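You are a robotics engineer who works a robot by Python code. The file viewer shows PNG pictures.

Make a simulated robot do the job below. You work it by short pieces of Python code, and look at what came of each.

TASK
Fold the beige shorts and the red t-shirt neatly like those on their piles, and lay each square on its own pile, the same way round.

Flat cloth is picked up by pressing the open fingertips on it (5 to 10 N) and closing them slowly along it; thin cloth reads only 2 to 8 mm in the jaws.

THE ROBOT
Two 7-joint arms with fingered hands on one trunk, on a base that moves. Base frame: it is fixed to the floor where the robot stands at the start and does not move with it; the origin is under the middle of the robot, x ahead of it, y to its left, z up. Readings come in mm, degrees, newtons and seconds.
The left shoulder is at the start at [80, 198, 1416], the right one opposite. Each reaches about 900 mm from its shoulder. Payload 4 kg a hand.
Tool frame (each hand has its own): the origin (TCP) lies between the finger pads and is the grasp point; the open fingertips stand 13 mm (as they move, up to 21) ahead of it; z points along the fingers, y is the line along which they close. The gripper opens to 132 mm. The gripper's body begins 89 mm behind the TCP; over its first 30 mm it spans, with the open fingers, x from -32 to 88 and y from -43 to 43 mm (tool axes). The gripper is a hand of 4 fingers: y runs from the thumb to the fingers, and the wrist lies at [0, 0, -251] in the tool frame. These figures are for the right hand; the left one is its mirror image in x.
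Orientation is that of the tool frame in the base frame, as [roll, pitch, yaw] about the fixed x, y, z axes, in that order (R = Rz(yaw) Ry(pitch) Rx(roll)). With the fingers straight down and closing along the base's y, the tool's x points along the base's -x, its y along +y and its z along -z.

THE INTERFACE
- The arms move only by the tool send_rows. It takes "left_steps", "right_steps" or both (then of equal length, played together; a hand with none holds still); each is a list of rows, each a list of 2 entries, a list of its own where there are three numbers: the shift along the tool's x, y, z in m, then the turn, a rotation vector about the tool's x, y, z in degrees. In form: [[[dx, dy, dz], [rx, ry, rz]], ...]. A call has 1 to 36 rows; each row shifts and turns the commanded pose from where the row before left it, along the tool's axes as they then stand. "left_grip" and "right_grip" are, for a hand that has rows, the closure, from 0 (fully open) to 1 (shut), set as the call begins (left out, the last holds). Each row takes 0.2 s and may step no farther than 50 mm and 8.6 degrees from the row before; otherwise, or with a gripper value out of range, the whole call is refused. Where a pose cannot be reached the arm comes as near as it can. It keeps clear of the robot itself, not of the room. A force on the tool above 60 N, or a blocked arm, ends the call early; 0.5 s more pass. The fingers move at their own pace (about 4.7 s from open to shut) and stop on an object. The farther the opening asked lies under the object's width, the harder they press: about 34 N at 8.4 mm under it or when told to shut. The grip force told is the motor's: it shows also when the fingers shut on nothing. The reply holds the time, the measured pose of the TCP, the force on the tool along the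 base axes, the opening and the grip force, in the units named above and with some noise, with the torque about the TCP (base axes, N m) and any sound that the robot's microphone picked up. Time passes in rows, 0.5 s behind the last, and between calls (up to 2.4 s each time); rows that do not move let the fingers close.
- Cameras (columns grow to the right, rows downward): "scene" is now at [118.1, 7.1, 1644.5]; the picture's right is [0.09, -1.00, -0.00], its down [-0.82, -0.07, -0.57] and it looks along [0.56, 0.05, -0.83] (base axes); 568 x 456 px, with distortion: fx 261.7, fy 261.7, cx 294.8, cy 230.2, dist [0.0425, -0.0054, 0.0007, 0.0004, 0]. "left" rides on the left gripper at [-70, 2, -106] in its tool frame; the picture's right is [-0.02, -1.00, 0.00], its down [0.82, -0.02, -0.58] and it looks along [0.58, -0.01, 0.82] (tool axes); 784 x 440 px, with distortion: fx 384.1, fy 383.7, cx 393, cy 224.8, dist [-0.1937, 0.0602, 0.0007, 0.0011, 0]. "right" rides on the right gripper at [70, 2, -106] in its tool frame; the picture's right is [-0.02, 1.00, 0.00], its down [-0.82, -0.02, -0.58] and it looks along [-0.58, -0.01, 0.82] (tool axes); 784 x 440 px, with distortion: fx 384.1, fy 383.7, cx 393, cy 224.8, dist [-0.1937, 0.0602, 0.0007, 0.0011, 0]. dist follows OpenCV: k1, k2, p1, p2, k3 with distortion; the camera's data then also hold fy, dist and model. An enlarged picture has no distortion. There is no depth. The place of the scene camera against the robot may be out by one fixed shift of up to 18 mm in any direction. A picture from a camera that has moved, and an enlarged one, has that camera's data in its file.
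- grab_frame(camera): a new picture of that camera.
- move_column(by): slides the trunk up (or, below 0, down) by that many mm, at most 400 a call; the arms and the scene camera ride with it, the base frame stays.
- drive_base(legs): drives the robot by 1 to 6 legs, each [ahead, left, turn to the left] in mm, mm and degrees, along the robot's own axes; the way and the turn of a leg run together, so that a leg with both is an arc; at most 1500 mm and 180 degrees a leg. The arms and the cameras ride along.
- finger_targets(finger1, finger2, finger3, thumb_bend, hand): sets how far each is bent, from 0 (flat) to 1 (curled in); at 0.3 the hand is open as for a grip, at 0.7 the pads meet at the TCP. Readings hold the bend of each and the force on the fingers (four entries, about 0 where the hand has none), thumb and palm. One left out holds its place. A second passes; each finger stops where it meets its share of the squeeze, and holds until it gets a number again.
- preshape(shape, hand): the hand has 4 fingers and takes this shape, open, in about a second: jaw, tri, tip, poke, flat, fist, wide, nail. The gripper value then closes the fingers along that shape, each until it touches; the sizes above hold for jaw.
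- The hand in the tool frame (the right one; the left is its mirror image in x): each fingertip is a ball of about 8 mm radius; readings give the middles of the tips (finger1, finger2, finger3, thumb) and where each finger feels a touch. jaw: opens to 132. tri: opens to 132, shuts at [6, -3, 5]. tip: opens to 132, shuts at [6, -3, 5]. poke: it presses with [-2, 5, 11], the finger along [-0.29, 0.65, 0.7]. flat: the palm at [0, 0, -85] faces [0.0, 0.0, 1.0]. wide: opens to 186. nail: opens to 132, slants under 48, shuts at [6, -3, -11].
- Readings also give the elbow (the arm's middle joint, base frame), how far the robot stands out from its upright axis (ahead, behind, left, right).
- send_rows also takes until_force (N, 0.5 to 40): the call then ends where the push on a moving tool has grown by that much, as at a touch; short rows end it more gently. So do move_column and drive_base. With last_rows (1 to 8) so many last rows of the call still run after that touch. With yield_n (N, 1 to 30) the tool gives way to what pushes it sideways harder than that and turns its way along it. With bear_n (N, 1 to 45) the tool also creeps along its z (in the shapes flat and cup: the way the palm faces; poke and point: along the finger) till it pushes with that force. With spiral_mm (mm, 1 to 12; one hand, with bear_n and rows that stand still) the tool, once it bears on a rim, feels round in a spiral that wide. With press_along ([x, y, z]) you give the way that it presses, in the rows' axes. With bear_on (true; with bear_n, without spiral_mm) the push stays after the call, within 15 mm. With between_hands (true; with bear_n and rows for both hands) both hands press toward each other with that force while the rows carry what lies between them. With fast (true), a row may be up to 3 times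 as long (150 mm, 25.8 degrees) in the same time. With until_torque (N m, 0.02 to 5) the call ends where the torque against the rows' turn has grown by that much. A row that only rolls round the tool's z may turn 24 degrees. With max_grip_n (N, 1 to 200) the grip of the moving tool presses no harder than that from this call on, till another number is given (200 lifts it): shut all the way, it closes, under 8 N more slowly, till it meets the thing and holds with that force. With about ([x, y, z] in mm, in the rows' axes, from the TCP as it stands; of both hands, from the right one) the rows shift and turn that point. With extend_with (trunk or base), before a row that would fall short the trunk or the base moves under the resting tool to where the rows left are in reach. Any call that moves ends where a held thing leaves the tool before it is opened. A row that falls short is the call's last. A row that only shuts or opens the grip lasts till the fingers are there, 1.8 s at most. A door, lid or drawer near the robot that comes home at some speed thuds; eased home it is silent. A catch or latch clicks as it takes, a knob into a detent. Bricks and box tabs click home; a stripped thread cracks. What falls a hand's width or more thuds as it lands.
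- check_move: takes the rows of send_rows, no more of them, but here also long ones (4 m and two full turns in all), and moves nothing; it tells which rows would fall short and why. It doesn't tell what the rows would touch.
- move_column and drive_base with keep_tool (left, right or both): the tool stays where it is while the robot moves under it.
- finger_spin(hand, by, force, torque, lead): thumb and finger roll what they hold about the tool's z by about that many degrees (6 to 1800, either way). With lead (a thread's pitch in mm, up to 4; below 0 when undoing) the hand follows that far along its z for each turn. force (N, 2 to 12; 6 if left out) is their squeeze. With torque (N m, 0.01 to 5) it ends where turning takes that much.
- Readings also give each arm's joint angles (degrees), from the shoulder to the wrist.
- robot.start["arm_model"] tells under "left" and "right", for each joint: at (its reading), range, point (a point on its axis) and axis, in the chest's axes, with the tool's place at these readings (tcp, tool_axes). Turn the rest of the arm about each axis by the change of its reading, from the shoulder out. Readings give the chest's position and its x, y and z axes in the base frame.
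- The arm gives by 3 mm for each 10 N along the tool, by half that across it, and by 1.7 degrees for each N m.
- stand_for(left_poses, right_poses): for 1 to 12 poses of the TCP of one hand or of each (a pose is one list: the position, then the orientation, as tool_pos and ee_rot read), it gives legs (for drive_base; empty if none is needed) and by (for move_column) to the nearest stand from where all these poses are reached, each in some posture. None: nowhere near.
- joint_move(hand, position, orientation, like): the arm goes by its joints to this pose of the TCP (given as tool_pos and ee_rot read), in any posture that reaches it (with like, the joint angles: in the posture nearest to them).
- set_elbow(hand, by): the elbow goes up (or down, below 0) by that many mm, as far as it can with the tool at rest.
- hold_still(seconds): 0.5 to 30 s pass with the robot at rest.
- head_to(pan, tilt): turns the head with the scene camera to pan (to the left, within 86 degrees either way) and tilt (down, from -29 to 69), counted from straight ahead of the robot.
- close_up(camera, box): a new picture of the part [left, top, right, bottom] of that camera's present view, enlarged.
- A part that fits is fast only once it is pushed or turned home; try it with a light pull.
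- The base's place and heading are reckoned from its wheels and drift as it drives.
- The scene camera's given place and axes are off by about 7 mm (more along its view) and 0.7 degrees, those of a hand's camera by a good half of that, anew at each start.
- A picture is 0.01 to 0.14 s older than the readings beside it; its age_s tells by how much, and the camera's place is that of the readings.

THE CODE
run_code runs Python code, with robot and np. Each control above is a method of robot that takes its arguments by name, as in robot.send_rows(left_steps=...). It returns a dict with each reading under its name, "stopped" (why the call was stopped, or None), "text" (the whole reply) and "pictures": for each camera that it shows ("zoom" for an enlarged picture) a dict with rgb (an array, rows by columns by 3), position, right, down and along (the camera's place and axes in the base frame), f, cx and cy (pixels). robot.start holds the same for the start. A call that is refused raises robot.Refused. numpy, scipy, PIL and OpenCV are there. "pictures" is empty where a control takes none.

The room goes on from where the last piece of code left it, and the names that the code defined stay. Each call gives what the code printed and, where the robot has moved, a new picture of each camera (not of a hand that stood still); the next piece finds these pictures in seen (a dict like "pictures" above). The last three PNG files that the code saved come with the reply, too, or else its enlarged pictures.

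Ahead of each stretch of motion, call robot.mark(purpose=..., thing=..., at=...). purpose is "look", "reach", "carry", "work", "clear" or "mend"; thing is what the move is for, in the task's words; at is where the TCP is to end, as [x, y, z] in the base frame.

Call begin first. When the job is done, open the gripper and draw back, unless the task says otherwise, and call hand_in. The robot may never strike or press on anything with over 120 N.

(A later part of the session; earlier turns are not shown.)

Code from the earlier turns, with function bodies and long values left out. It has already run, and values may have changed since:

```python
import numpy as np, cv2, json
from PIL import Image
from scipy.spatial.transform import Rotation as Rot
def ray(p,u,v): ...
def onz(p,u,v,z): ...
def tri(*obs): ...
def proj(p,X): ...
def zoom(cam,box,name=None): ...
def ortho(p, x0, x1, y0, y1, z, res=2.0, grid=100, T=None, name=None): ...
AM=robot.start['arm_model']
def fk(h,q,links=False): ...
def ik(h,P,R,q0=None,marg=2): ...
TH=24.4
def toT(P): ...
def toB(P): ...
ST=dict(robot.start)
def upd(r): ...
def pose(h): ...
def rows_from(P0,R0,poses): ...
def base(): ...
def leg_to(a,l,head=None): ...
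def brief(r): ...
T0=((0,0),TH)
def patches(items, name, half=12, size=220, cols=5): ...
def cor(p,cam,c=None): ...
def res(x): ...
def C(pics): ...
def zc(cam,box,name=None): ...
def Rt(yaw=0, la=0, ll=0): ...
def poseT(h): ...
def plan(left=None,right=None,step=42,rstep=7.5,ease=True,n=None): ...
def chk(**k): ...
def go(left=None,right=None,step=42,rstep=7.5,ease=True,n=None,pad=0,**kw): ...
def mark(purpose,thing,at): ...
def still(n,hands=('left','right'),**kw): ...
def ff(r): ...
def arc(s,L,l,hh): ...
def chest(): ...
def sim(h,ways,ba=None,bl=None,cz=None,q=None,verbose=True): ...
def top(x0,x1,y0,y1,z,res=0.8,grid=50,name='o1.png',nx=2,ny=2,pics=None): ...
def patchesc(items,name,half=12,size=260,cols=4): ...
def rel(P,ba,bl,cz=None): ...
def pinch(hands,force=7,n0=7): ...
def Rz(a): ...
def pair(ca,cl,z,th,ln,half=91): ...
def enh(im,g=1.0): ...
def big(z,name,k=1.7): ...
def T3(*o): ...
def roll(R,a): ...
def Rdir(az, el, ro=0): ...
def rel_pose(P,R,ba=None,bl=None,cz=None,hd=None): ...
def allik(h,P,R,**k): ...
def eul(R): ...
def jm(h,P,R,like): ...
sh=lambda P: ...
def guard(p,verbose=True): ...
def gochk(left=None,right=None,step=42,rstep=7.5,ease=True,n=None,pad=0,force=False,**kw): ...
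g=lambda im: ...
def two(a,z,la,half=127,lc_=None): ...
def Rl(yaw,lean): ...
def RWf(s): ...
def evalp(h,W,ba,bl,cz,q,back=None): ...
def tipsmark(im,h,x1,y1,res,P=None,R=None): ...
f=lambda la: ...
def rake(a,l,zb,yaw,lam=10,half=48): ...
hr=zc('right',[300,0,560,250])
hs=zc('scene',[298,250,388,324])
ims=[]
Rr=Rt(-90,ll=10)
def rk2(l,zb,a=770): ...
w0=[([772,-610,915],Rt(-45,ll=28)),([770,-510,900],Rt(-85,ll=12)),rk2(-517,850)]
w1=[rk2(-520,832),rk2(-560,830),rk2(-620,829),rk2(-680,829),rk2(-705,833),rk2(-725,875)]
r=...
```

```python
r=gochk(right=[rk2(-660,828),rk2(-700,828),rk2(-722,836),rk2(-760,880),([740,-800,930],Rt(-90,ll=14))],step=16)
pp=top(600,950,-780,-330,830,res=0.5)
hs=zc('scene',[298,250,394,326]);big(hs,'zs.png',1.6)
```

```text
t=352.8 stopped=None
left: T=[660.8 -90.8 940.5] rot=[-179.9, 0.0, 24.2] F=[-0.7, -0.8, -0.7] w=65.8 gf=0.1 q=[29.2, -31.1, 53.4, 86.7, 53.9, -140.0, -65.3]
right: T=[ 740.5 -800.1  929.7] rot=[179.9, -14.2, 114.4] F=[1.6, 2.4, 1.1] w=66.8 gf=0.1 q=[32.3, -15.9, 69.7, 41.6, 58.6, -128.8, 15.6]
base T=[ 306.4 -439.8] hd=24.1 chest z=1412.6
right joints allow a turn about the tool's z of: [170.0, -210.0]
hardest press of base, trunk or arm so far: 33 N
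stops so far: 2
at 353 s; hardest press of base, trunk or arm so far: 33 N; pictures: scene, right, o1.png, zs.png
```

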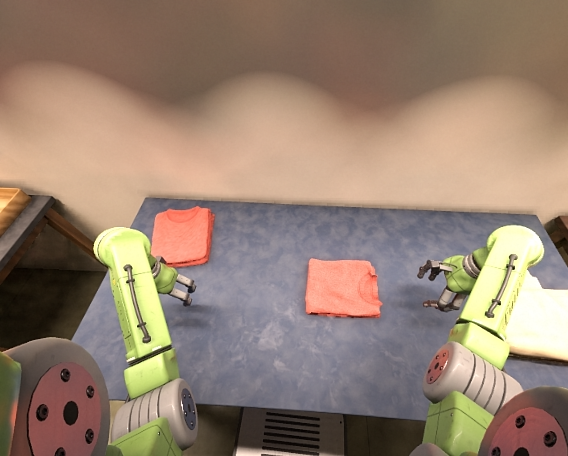

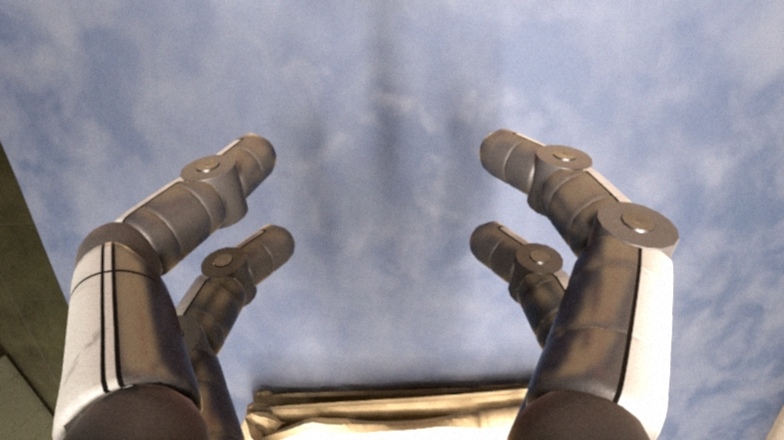

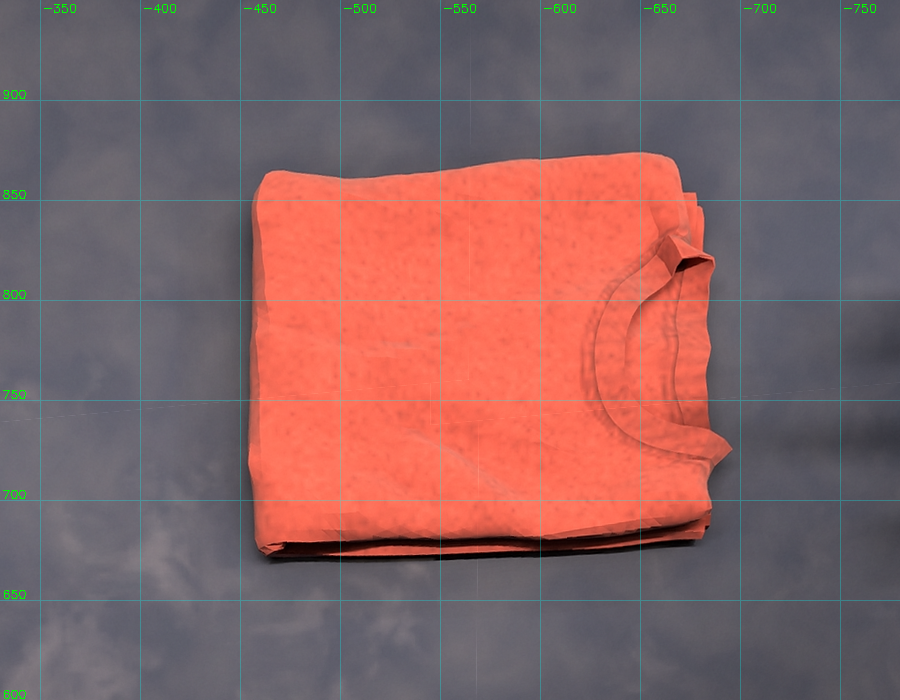

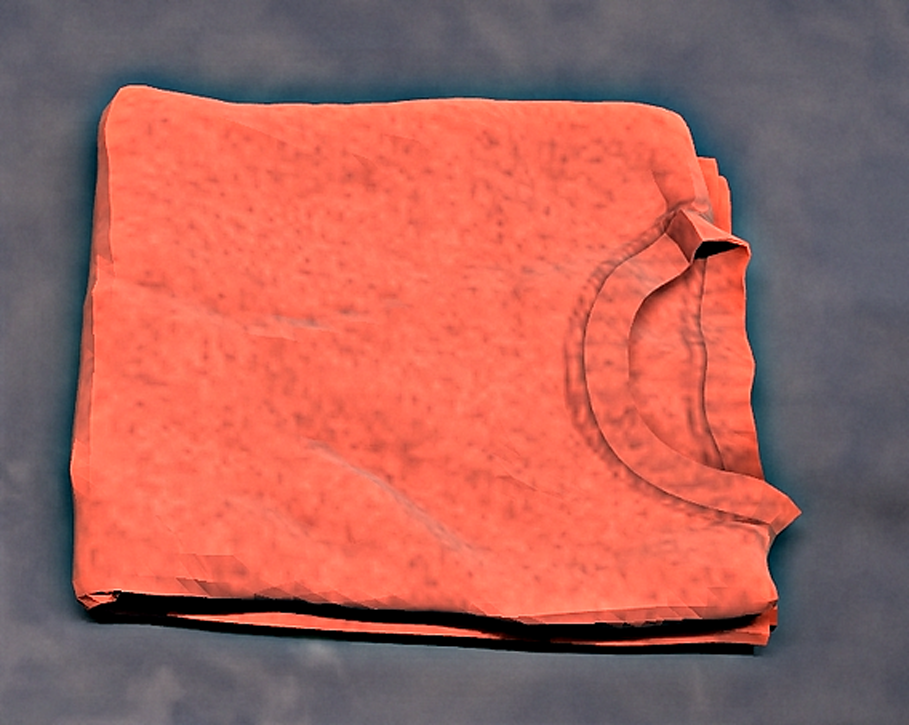

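```python
def Ry_(a): return Rot.from_euler('y',a,degrees=True).as_matrix()
def hold2(ca,cl,z,az,lean,half=63,sp=6):
    # az: direction from fold to collar (deg from +a); fingers lean toward az; left hand on the left of that direction
    n=np.array([-np.sin(np.radians(az)),np.cos(np.radians(az)),0.]);c=np.array([ca,cl,z],float)
    out=[]
    for s,yaw in((1,270),(-1,90)):
        R=Rz(az)@Rt(yaw,la=lean)
        cand=[R@Ry_(k*sp) for k in(1,-1)]
        R=min(cand,key=lambda M:s*(Rz(-TH)@M[:,2])@n)
        out.append((c+s*half*n,R))
    return out
def armpts(h,P,R,b,q):
    cR=Rz(TH+b[3]);c=toB(b[:3])
    q,e=ik(h,cR.T@(toB(P)-c),cR.T@R,q,marg=1);p,_,pts=fk(h,q,True)
    rg=np.array(AM[h]['range']);x,y=pts[2][0],abs(pts[2][1])
    L=[c+cR@v for v in list(pts[2:])+[pts[6]+(p-pts[6])*0.4]]
    seg=np.vstack([np.linspace(L[i],L[i+1],12) for i in range(len(L)-1)])
    return q,e,np.minimum(q-rg[:,0],rg[:,1]-q).min(),np.hypot(max(x+70,0),max(y-147,0)),seg
def both(W,b,ql,qr,verbose=False):
    o=[]
    for (l_,r_) in W:
        ql,el,ml,dl,sl=armpts('left',*l_,b,ql);qr,er,mr,dr,sr=armpts('right',*r_,b,qr)
        d=np.linalg.norm(sl[:,None]-sr[None],axis=2).min();o.append((el,er,ml,mr,dl,dr,d))
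        if verbose: print(np.round(o[-1]),ql.round(),qr.round())
    o=np.array(o);return np.r_[o[:,:2].max(0),o[:,2:].min(0)].round(),ql,qr
ql=np.array(ST['left_joint angles']);qr=np.array([0,0,45,50,40,-110,-60.])
print('shorts ref',both([(([748,-643,826],Rt(0)),([565,-643,826],Rt(0)))],[235,-520,1410,0],np.array([0,10,40,50,140,110,-100.]),qr)[0])
G=[hold2(769,-476,880,-90,13),hold2(769,-476,823,-90,13),hold2(769,-500,823,-90,13),hold2(769,-560,950,-80,15),hold2(790,-560,1070,-50,25)]
for b in([306,-440,1412,0],[350,-330,1412,0],[380,-280,1412,0],[400,-230,1412,0],[340,-250,1412,-20],[340,-200,1412,-30],[340,-150,1412,-40],[320,-250,1412,-35]):
    print(b,both(G,b,ql,qr)[0],both(G[:3],b,ql,qr)[0])
```

```text
shorts ref [  0.   0.  10.  27. 235.  93. 116.]
[306, -440, 1412, 0] [  0.   0.  32.  26. 153. 101.  63.] [  0.   0.  32.  40. 203. 129.  63.]
[350, -330, 1412, 0] [  0.   0.  27.  18. 164.  52.  99.] [  0.   0.  27.  26. 204.  98.  99.]
[380, -280, 1412, 0] [  0.   0.  23.  15. 168.  29. 115.] [  0.   0.  23.  19. 204.  77. 115.]
[400, -230, 1412, 0] [  8.   0.  14.  16. 178.  30. 128.] [  8.   0.  14.  16. 213.  52. 128.]
[340, -250, 1412, -20] [  0.   0.  31.  34. 160.  94. 117.] [  0.   0.  31.  41. 198. 119. 117.]
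[340, -200, 1412, -30] [  0.   0.  32.  35. 161. 115. 126.] [  0.   0.  32.  47. 198. 127. 126.]
[340, -150, 1412, -40] [  0.   0.  32.  40. 164. 143. 133.] [  0.   0.  32.  51. 201. 143. 133.]
[320, -250, 1412, -35] [  0.   0.  32.  36. 133. 134. 112.] [  0.   0.  41.  49. 172. 145. 112.]
at 353 s; hardest press of base, trunk or arm so far: 33 N; pictures: none, as the robot has not moved
```

```python
PA=12.5;PO=np.array([806.,0]);uP=np.array([np.cos(np.radians(PA)),np.sin(np.radians(PA))])
def onp(s,z,lean,t=0,az=None,**k):
    c=PO+s*uP+t*np.array([-uP[1],uP[0]]);return hold2(c[0],c[1],z,PA if az is None else az,lean,**k)
b1=[340,-200,1412,-30]
G=[hold2(769,-476,880,-90,13),hold2(769,-476,823,-90,13),hold2(769,-500,823,-90,13),hold2(769,-540,900,-90,16),hold2(772,-590,1000,-85,22),hold2(790,-560,1085,-60,30)]
o,q1,q2=both(G,b1,ql,qr,True)
for b2 in([300,-140,1412,0],[335,-140,1412,0],[335,-180,1412,0]):
    print(b2)
    W=[hold2(b2[0]+570,b2[1]-87,1085,-30,30),hold2(950,-80,1085,-5,30),onp(228,1075,30),onp(228,1040,30),onp(170,990,33),onp(100,920,42),onp(30,868,56),onp(-30,885,56)]
    print(both(W,b2,q1,q2,b2[0]==335 and b2[1]==-140)[0])
```

```text
[  0.   0.  43.  47. 198. 127. 126.] [ -15.   17.   28.   45.   46. -103.  -14.] [ -29.  -18.   48.   67.   23. -110.  -58.]
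[  0.   0.  37.  52. 214. 133. 128.] [-15.  23.  18.  39.  40. -90. -22.] [-29. -14.  40.  61.  17. -98. -61.]
[  0.   0.  32.  53. 230. 132. 133.] [-17.  30.  13.  34.  39. -86. -22.] [-25. -13.  39.  61.  17. -97. -65.]
[  0.   0.  36.  46. 224. 122. 135.] [-19.  28.  23.  38.  44. -96. -14.] [ -21.  -17.   49.   68.   21. -110.  -66.]
[  0.   0.  39.  37. 220. 117. 149.] [ -21.   27.   33.   41.   50. -104.   -2.] [ -16.  -18.   58.   73.   24. -122.  -73.]
[  0.   0.  42.  34. 164. 115. 149.] [ -19.    3.   53.   63.   48. -111.   26.] [ -16.  -19.   61.   84.   26. -123. -100.]
[300, -140, 1412, 0]
[  0.   0.  27.  25.  77. 115. 149.]
[335, -140, 1412, 0]
[  0.   0.  42.  34. 164. 115. 149.] [ -19.    3.   53.   63.   48. -111.   26.] [ -16.  -19.   61.   84.   26. -123. -100.]
[  0.   0.  38.  44. 146. 162. 149.] [  -5.   -4.   57.   69.   42. -112.   37.] [ -24.    2.   51.   68.   28. -112. -118.]
[  0.   0.  46.  32. 183. 245. 149.] [   6.    9.   49.   59.   36. -104.   38.] [ -28.   41.   24.   40.   24.  -89. -140.]
[  0.   0.  50.  30. 181. 245. 149.] [  6.   8.  45.  59.  33. -98.  35.] [ -28.   41.   21.   39.   22.  -83. -142.]
[  0.   0.  50.  32. 136. 202. 149.] [  5.  -8.  45.  72.  29. -90.  32.] [ -30.   21.   26.   55.   20.  -82. -140.]
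[  0.   0.  41.  32.  92. 160. 149.] [  3. -25.  37.  85.  17. -64.  25.] [ -34.    2.   24.   70.    7.  -64. -140.]
[  0.   0.  32.  40.  77. 145. 149.] [ -3. -34.  23.  90.  -9. -28.  30.] [ -42.  -10.   14.   78.  -24.  -39. -124.]
[  0.   0.  22.  42.  76. 144. 149.] [ -9. -44.  21. 101. -21. -30.  45.] [ -48.  -20.   16.   90.  -26.  -46. -116.]
[  0.   0.  22.  30.  76. 115. 149.]
[335, -180, 1412, 0]
[  0.   0.  20.  31.  46. 115. 149.]
at 353 s; hardest press of base, trunk or arm so far: 33 N; pictures: none, as the robot has not moved
```

```python
l_,r_=hold2(769,-476,880,-90,13)
mark('reach','red t-shirt',l_[0])
r=robot.drive_base(legs=[leg_to(340,-200,TH-30)]);brief(r)
r=gochk(left=[([835,-300,925],Rt(165,ll=-6)),l_],right=[([620,-570,915],Rt(-55)),r_],left_grip=0.62,right_grip=0.62)
```

```text
t=355.3 stopped=None
left: T=[821.6 -67.  939.9] rot=[180.0, 0.0, -5.5] F=[-1.2, 0.0, 1.3] w=65.8 gf=0.1 q=[29.3, -31.1, 53.4, 86.7, 53.9, -140.0, -65.3]
right: T=[ 540.  -722.7  930.8] rot=[179.9, -14.0, 84.7] F=[0.6, 0.1, 0.3] w=66.8 gf=0.0 q=[32.2, -15.9, 69.8, 41.6, 58.5, -128.9, 15.8]
base T=[ 340.8 -191.8] hd=-5.3 chest z=1412.7
hardest press of base, trunk or arm so far: 33 N
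stops so far: 2
t=359.9 stopped=None
left: T=[ 832.4 -477.1  879.2] rot=[166.9, 6.0, 23.0] F=[-2.2, -1.9, 2.0] w=50.2 gf=0.0 q=[-15.7, 14.7, 34.5, 39.2, 44.6, -100.6, -15.0]
right: T=[ 705.6 -477.3  879.9] rot=[-167.1, 6.0, -154.2] F=[-0.2, -2.1, 0.9] w=50.2 gf=0.0 q=[-27.7, -20.7, 51.4, 65.1, 21.9, -107.9, -59.0]
base T=[ 340.8 -191.9] hd=-5.3 chest z=1412.6
left joints allow a turn about the tool's z of: [160.0, -190.0]
right joints allow a turn about the tool's z of: [230.0, -110.0]
hardest press of base, trunk or arm so far: 33 N
stops so far: 2
at 360 s; hardest press of base, trunk or arm so far: 33 N; pictures: scene, right, left
```

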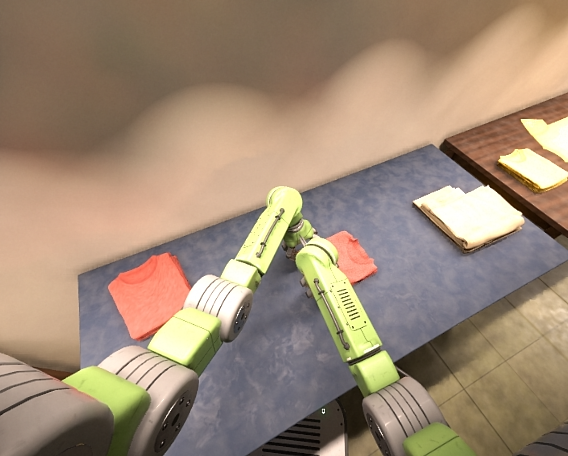

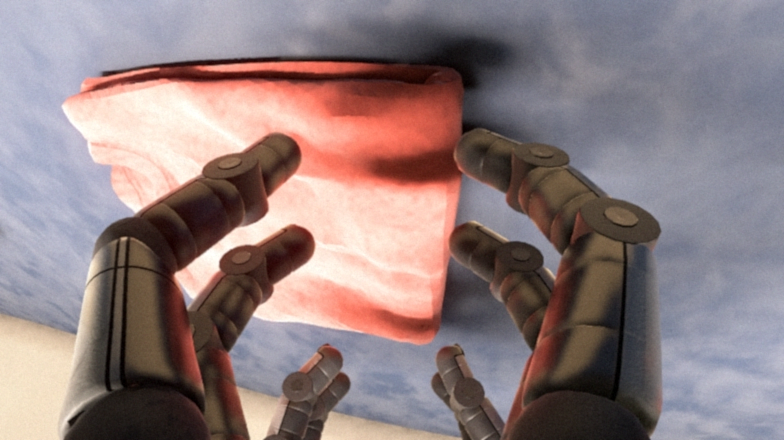

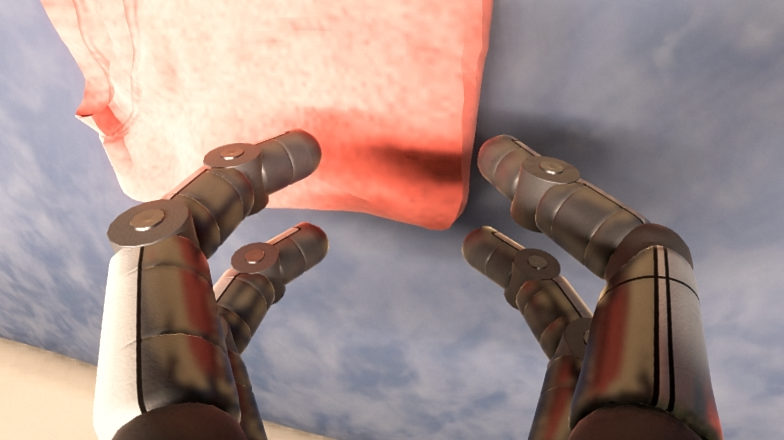

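```python
S=C(seen)
ims=[]
for h in('left','right'):
    a=ortho([S[h]],640,900,-620,-400,822,res=0.38,grid=20,T=T0)
    for g in('left','right'): a=tipsmark(a,g,900,-400,0.38)
    ims.append(a)
Image.fromarray(np.hstack(ims)).save('o1.png')
hp=zc('scene',[100,245,200,345])
ortho([hp],760,1100,-140,200,833,res=0.5,grid=20,T=T0,name='o2.png');None
```

```text
at 360 s; hardest press of base, trunk or arm so far: 33 N; pictures: o1.png, o2.png
```

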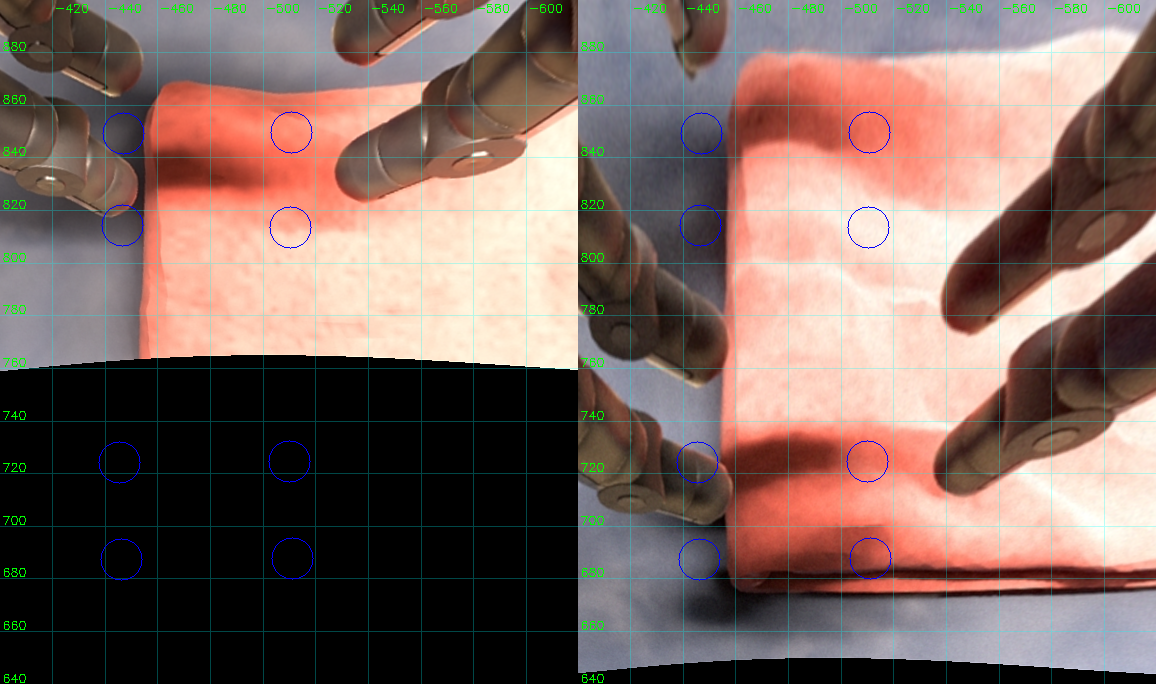

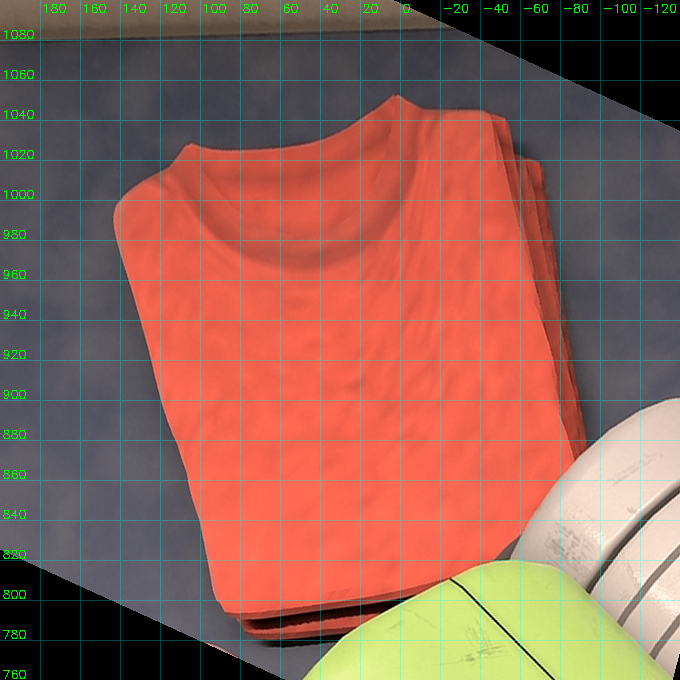

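```python
b1=[*toT(base()[:2]),ST['chest position'][2],base()[2]-TH]
ql=np.array(ST['left_joint angles']);qr=np.array(ST['right_joint angles'])
print(both([hold2(773,-475.5,826,-90,13,61),hold2(773,-495,824,-90,28,61)],b1,ql,qr,True)[0])
l_,r_=hold2(773,-475,830,-90,13,61)
mark('reach','red t-shirt',l_[0])
r=gochk(left=[l_],right=[r_],step=18)
if r and r['stopped'] is None:
    r=still(8,bear_n=6)
    if min(r['left_contact_force'][2],r['right_contact_force'][2])<3.5: r=still(4,bear_n=6)
```

```text
[  0.   0.  30.  52. 217. 132. 127.] [-16.  24.  22.  32.  39. -87. -23.] [-27. -14.  43.  58.  17. -97. -63.]
[  0.   0.  37.  54. 203. 139. 120.] [-12.  18.  21.  39.  49. -77. -37.] [-33. -11.  39.  56.   0. -96. -55.]
[  0.   0.  30.  52. 203. 132. 120.]
t=361.2 stopped=None
left: T=[ 834.3 -474.4  830.5] rot=[167.0, 6.0, 22.9] F=[-0.9, -0.9, 2.6] w=50.2 gf=0.1 q=[-15.3, 20.1, 25.3, 34.8, 40.6, -90.2, -21.8]
right: T=[ 712.2 -474.9  829.6] rot=[-166.7, 5.7, -154.1] F=[0.5, -1.4, 2.3] w=50.2 gf=0.0 q=[-28.4, -15.1, 43.9, 59.1, 16.8, -98.1, -61.2]
base T=[ 340.8 -191.9] hd=-5.3 chest z=1412.7
left joints allow a turn about the tool's z of: [150.0, -200.0]
right joints allow a turn about the tool's z of: [230.0, -110.0]
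hardest press of base, trunk or arm so far: 33 N
stops so far: 2
t=363.2 stopped=None
left: T=[ 832.9 -475.7  823.5] rot=[166.9, 6.0, 23.0] F=[-1.3, -0.8, 2.5] w=50.4 gf=0.1 q=[-15.5, 21.1, 23.8, 33.9, 39.9, -88.3, -22.6]
right: T=[ 712.6 -475.9  823.5] rot=[-166.7, 5.7, -154.1] F=[-0.5, -1.0, 2.7] w=49.9 gf=0.1 q=[-28.2, -14.5, 43.0, 58.4, 16.2, -96.8, -61.8]
base T=[ 340.8 -191.9] hd=-5.3 chest z=1412.7
left joints allow a turn about the tool's z of: [150.0, -200.0]
right joints allow a turn about the tool's z of: [230.0, -110.0]
hardest press of base, trunk or arm so far: 33 N
stops so far: 2
t=364.5 stopped=None
left: T=[ 833.3 -476.8  823.3] rot=[167.2, 5.6, 23.2] F=[-3.8, 0.0, 6.3] w=49.9 gf=0.0 q=[-15.8, 21.9, 23.2, 33.4, 39.2, -87.7, -22.5]
right: T=[ 712.9 -476.3  823.7] rot=[-166.9, 5.7, -154.2] F=[-0.7, 0.0, 6.5] w=49.9 gf=0.0 q=[-27.9, -14.1, 42.9, 58.1, 16.4, -96.7, -62.1]
base T=[ 340.8 -191.8] hd=-5.3 chest z=1412.7
left joints allow a turn about the tool's z of: [150.0, -200.0]
right joints allow a turn about the tool's z of: [230.0, -110.0]
hardest press of base, trunk or arm so far: 33 N
stops so far: 2
at 365 s; hardest press of base, trunk or arm so far: 33 N; pictures: scene, right, left
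```

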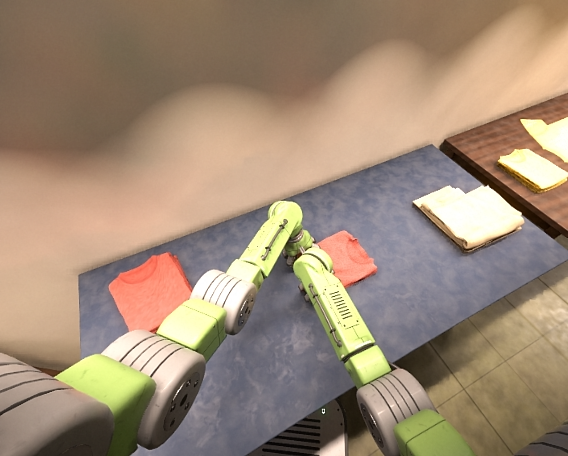

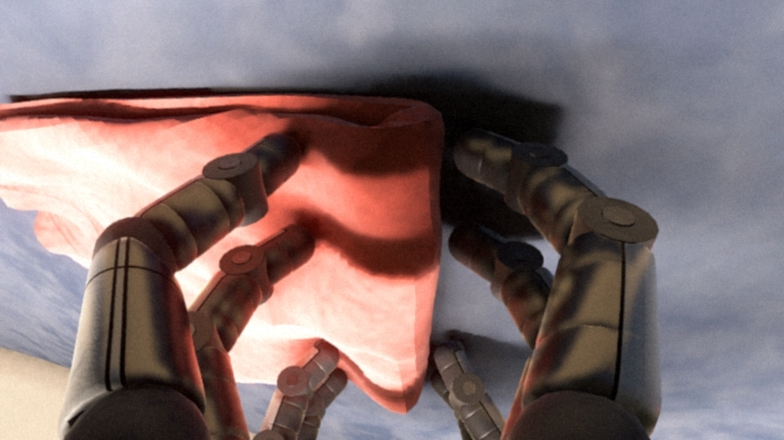

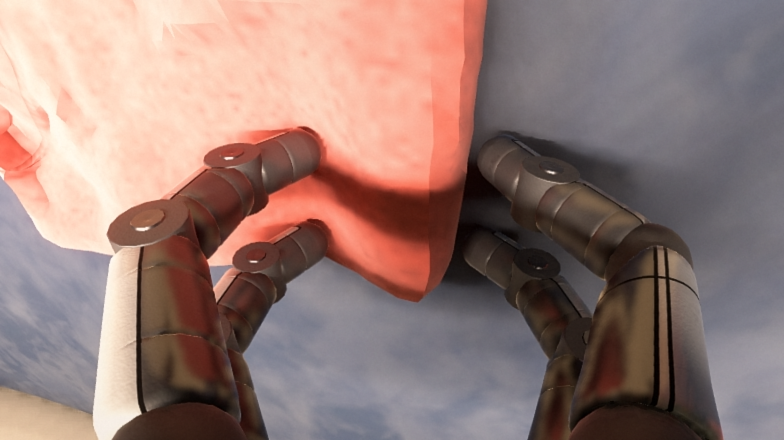

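```python
W=[hold2(773,l,823.5,-90,ln,60.3) for l,ln in((-481,15),(-486,18),(-491,22.5),(-495,27))]
r=gochk(left=[w[0] for w in W],right=[w[1] for w in W],n=8,ease=False,pad=2,left_grip=1,right_grip=1,bear_n=6)
if r and min(r['left_gripper_force'],r['right_gripper_force'])<20: r=still(2)
_=zc('left',[220,40,560,330],'za.png');_=zc('right',[220,40,560,330],'zb.png')
```

```text
t=367.0 stopped=None
left: T=[ 833.3 -495.4  820. ] rot=[152.7, 5.4, 21.7] F=[-2.4, -0.4, 3.5] w=1.3 gf=34.8 q=[-12.3, 16.4, 22.1, 39.3, 48.4, -77.7, -35.6]
right: T=[ 712.9 -496.9  821.9] rot=[-152.5, 5.2, -152.9] F=[0.7, -1.1, 5.4] w=3.1 gf=33.2 q=[-33.8, -11.7, 39.3, 55.6, 0.8, -95.7, -54.5]
base T=[ 340.8 -191.9] hd=-5.3 chest z=1412.7
left joints allow a turn about the tool's z of: [140.0, -220.0]
right joints allow a turn about the tool's z of: [220.0, -110.0]
hardest press of base, trunk or arm so far: 33 N
stops so far: 2
at 367 s; hardest press of base, trunk or arm so far: 33 N; pictures: scene, right, left, za.png, zb.png
```

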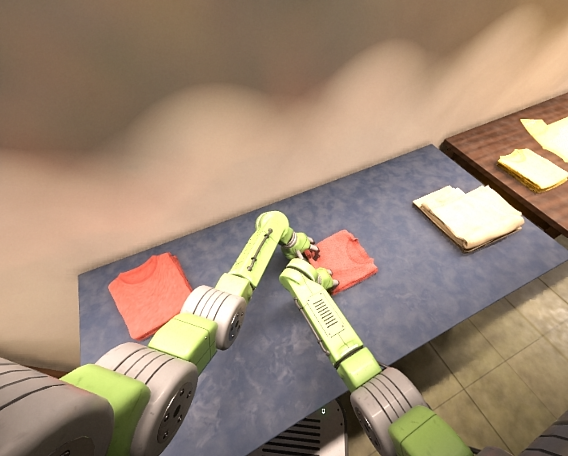

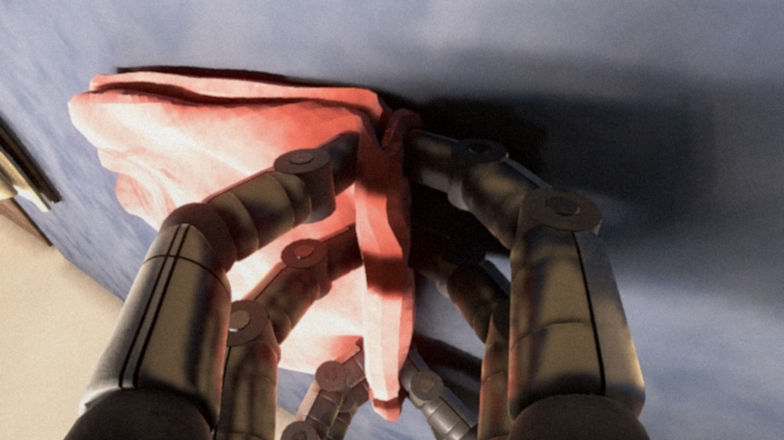

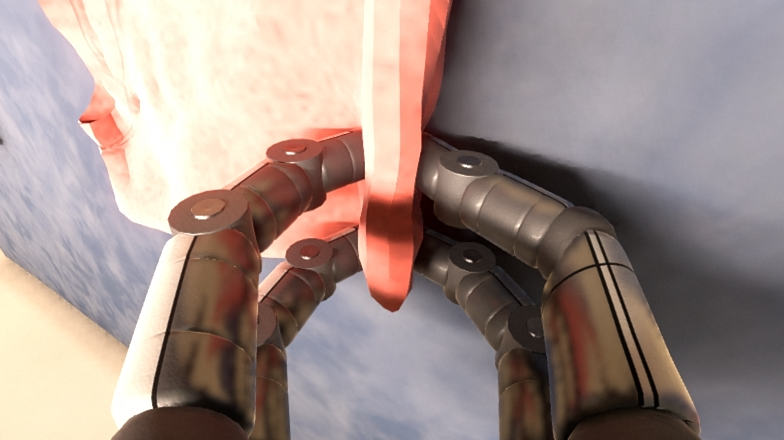

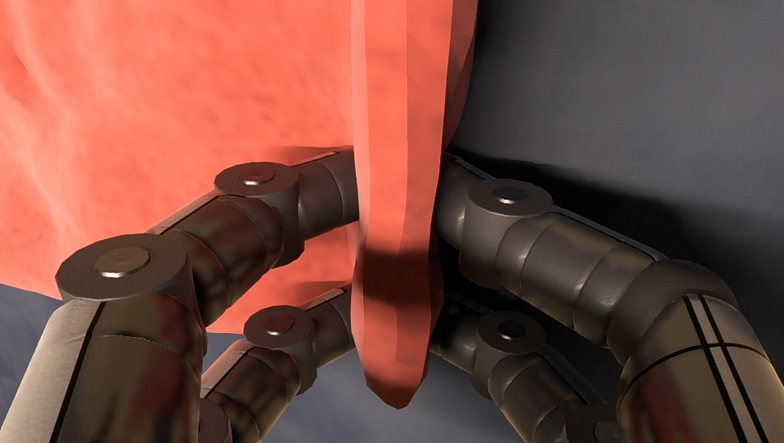

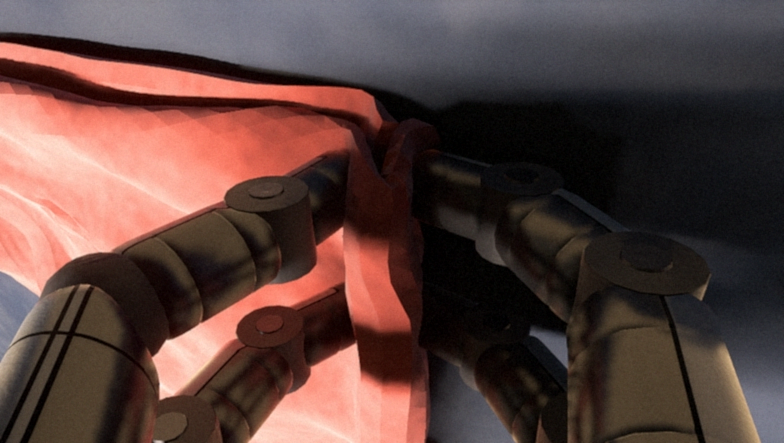

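```python
H=60.3
W=[hold2(773,-499,850,-90,27,H),hold2(773,-520,910,-90,27,H),hold2(774,-555,990,-90,27,H),hold2(778,-570,1055,-84,27,H),hold2(795,-545,1088,-60,28,H)]
mark('carry','red t-shirt',[1020,50,1075])
r=gochk(left=[w[0] for w in W],right=[w[1] for w in W],step=24,rstep=5)
_=zc('right',[200,20,600,310],'zb.png')
```

```text
t=371.2 stopped=None
left: T=[ 847.2 -515.5 1087.5] rot=[151.7, 5.4, 51.4] F=[-1.4, -2.3, 0.1] w=2.3 gf=34.2 q=[-18.1, -1.3, 64.3, 54.3, 47.5, -110.6, 25.2]
right: T=[ 741.8 -575.3 1086.3] rot=[-151.8, 5.7, -123.0] F=[-0.7, -0.9, 0.4] w=3.4 gf=33.9 q=[-17.0, -21.9, 67.2, 79.2, 27.2, -123.7, -97.2]
base T=[ 340.8 -191.9] hd=-5.3 chest z=1412.7
left joints allow a turn about the tool's z of: [210.0, -150.0]
right joints allow a turn about the tool's z of: [270.0, -80.0]
hardest press of base, trunk or arm so far: 33 N
stops so far: 2
at 372 s; hardest press of base, trunk or arm so far: 33 N; pictures: scene, right, left, zb.png
```

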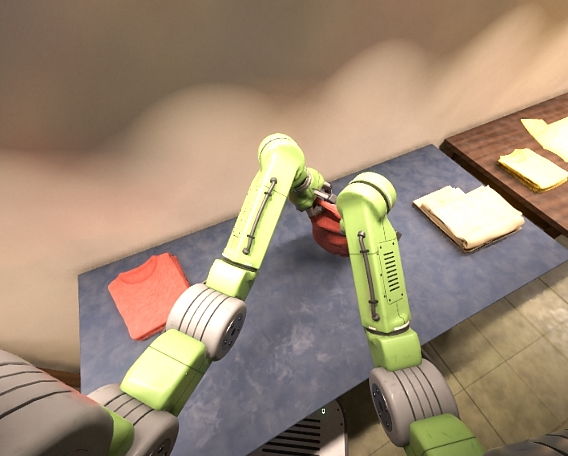

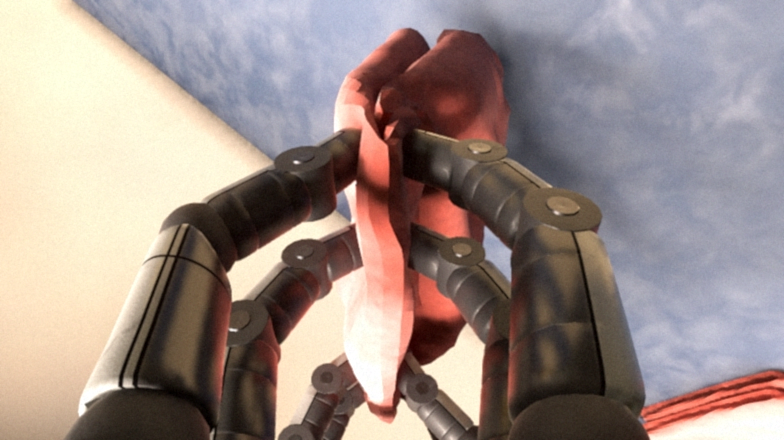

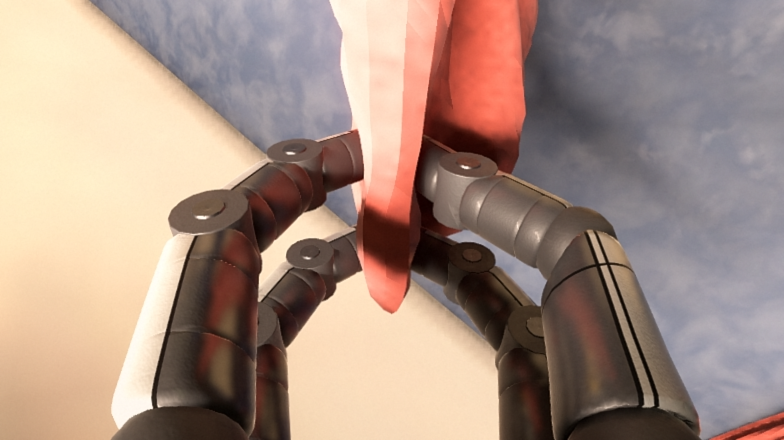

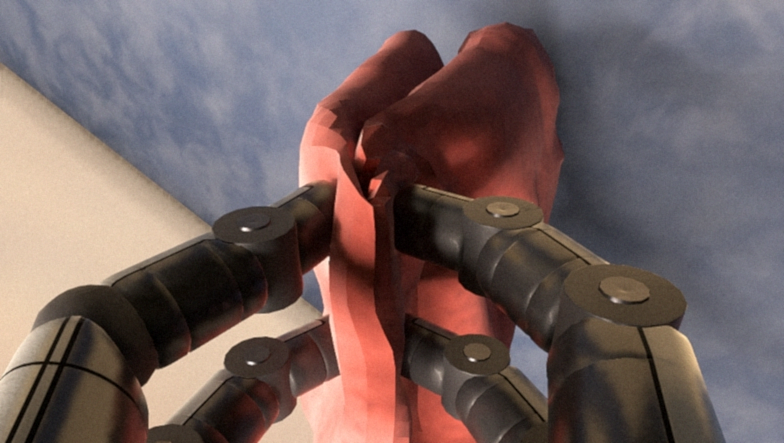

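```python
hs=zc('scene',[290,175,390,265]);big(hs,'zs.png',1.5)
_=zc('left',[300,0,620,260],'za.png')
_=zc('right',[300,10,560,380],'zb.png')
```

```text
at 373 s; hardest press of base, trunk or arm so far: 33 N; pictures: zs.png, za.png, zb.png
```

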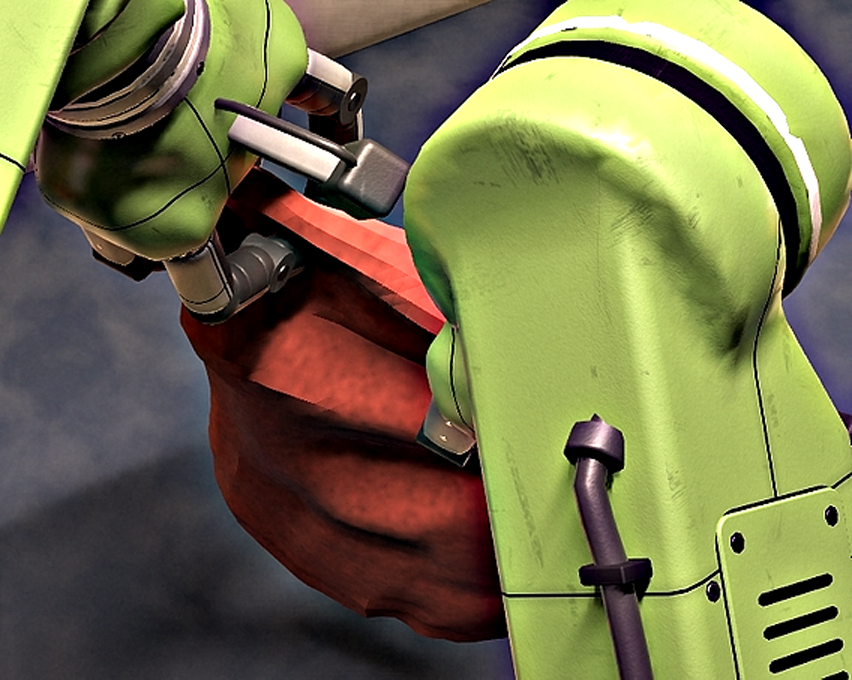

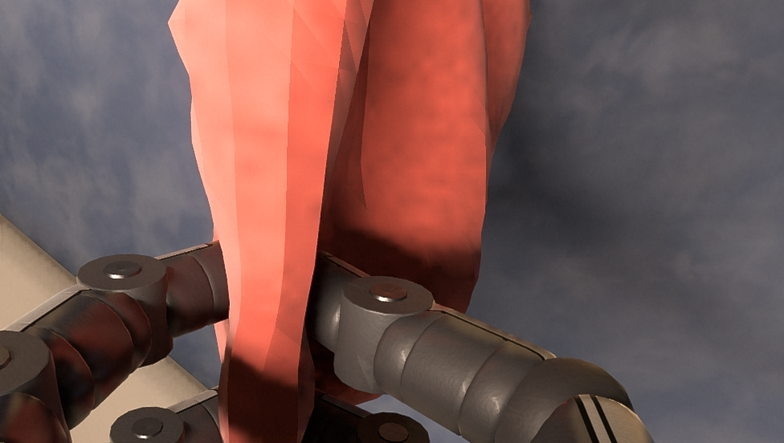

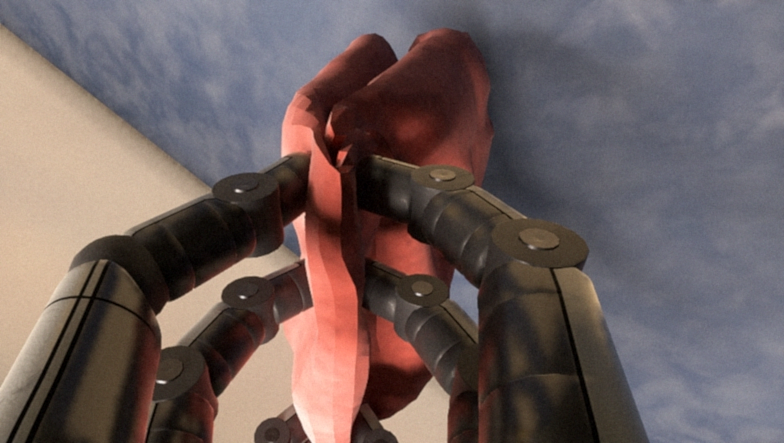

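```python
r=robot.drive_base(legs=[leg_to(335,-140)]);brief(r)
hp=zc('scene',[190,170,300,280]);ortho([hp],760,1100,-140,200,833,res=0.5,grid=20,T=T0,name='o2.png')
hs=zc('scene',[270,130,400,260]);big(hs,'zs.png',1.5)
```

```text
t=375.7 stopped=None
left: T=[ 933.9 -165.3 1087. ] rot=[151.8, 5.4, 81.7] F=[-2.1, -2.2, -0.1] w=2.3 gf=33.3 q=[-18.2, -1.3, 64.3, 54.3, 47.3, -110.6, 25.4]
right: T=[ 872.7 -270.2 1086.3] rot=[-151.8, 5.8, -92.7] F=[1.7, -1.0, 0.4] w=3.6 gf=34.1 q=[-16.8, -22.0, 67.3, 79.3, 27.5, -123.7, -97.5]
base T=[ 336.2 -143.6] hd=24.6 chest z=1412.6
hardest press of base, trunk or arm so far: 33 N
stops so far: 2
at 377 s; hardest press of base, trunk or arm so far: 33 N; pictures: scene, right, left, o2.png, zs.png
```

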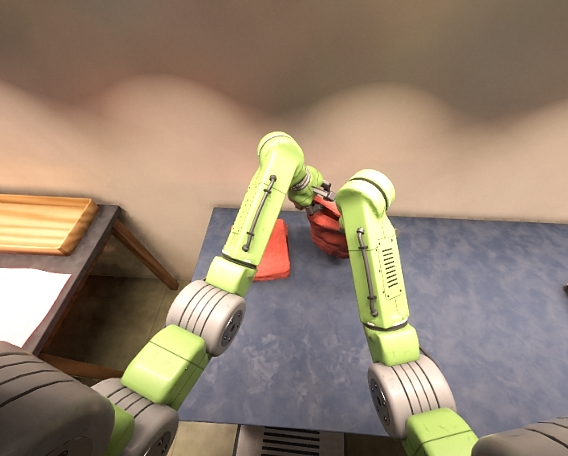

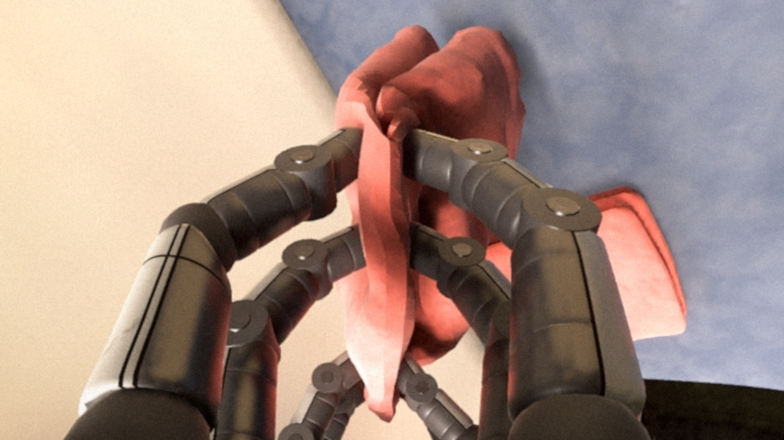

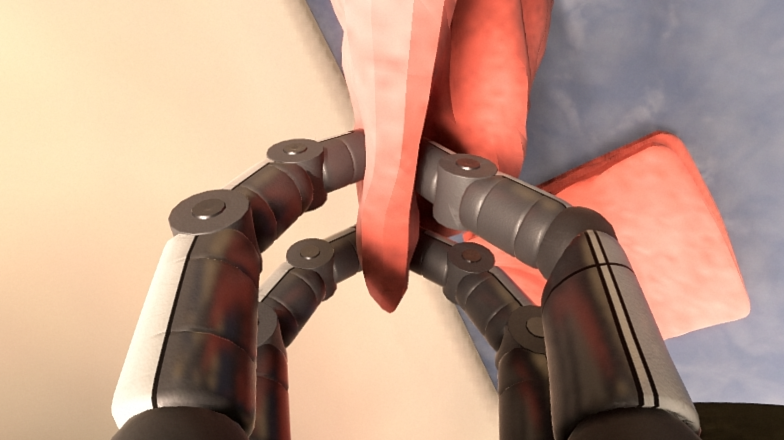

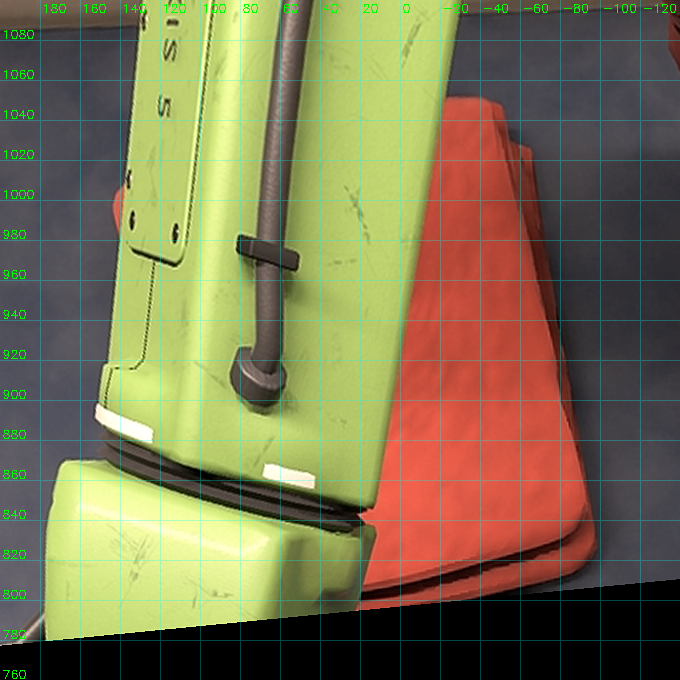

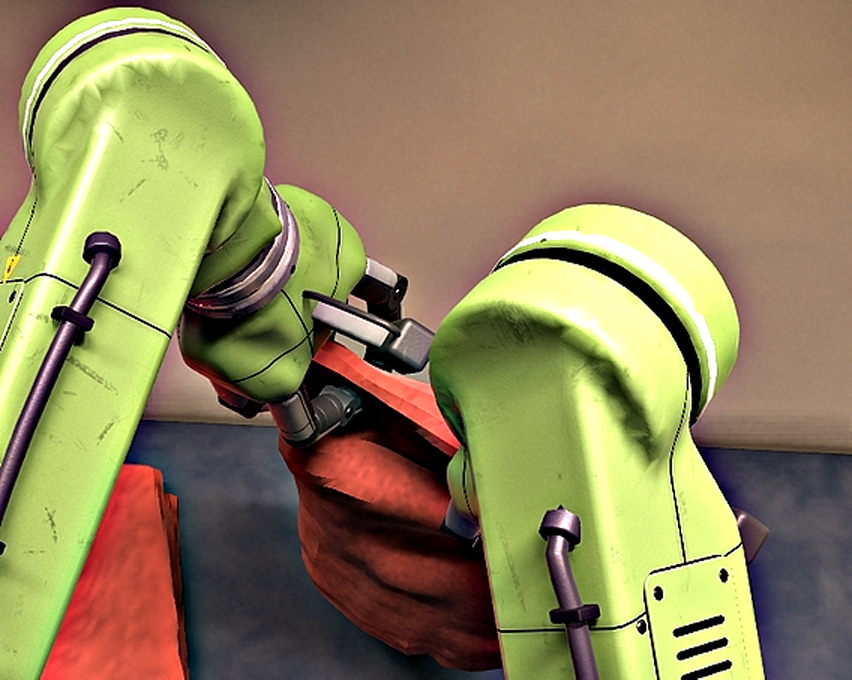

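```python
S=C(seen)
hl=zc('left',[320,0,620,270]);hr=zc('right',[300,0,560,380])
rows=[]
for z in(870,890,910):
    rows.append(np.hstack([ortho([p_],800,1040,-360,-100,z,res=0.7,grid=20,T=T0) for p_ in(hs,hl,hr)]))
Image.fromarray(np.vstack(rows)).save('o1.png')
a=ortho([S['left']],760,1100,-140,200,833,res=0.6,grid=20,T=T0);b=ortho([S['right']],760,1100,-140,200,833,res=0.6,grid=20,T=T0)
Image.fromarray(np.hstack([a,b])).save('o2.png')
```

```text
at 379 s; hardest press of base, trunk or arm so far: 33 N; pictures: o1.png, o2.png
```

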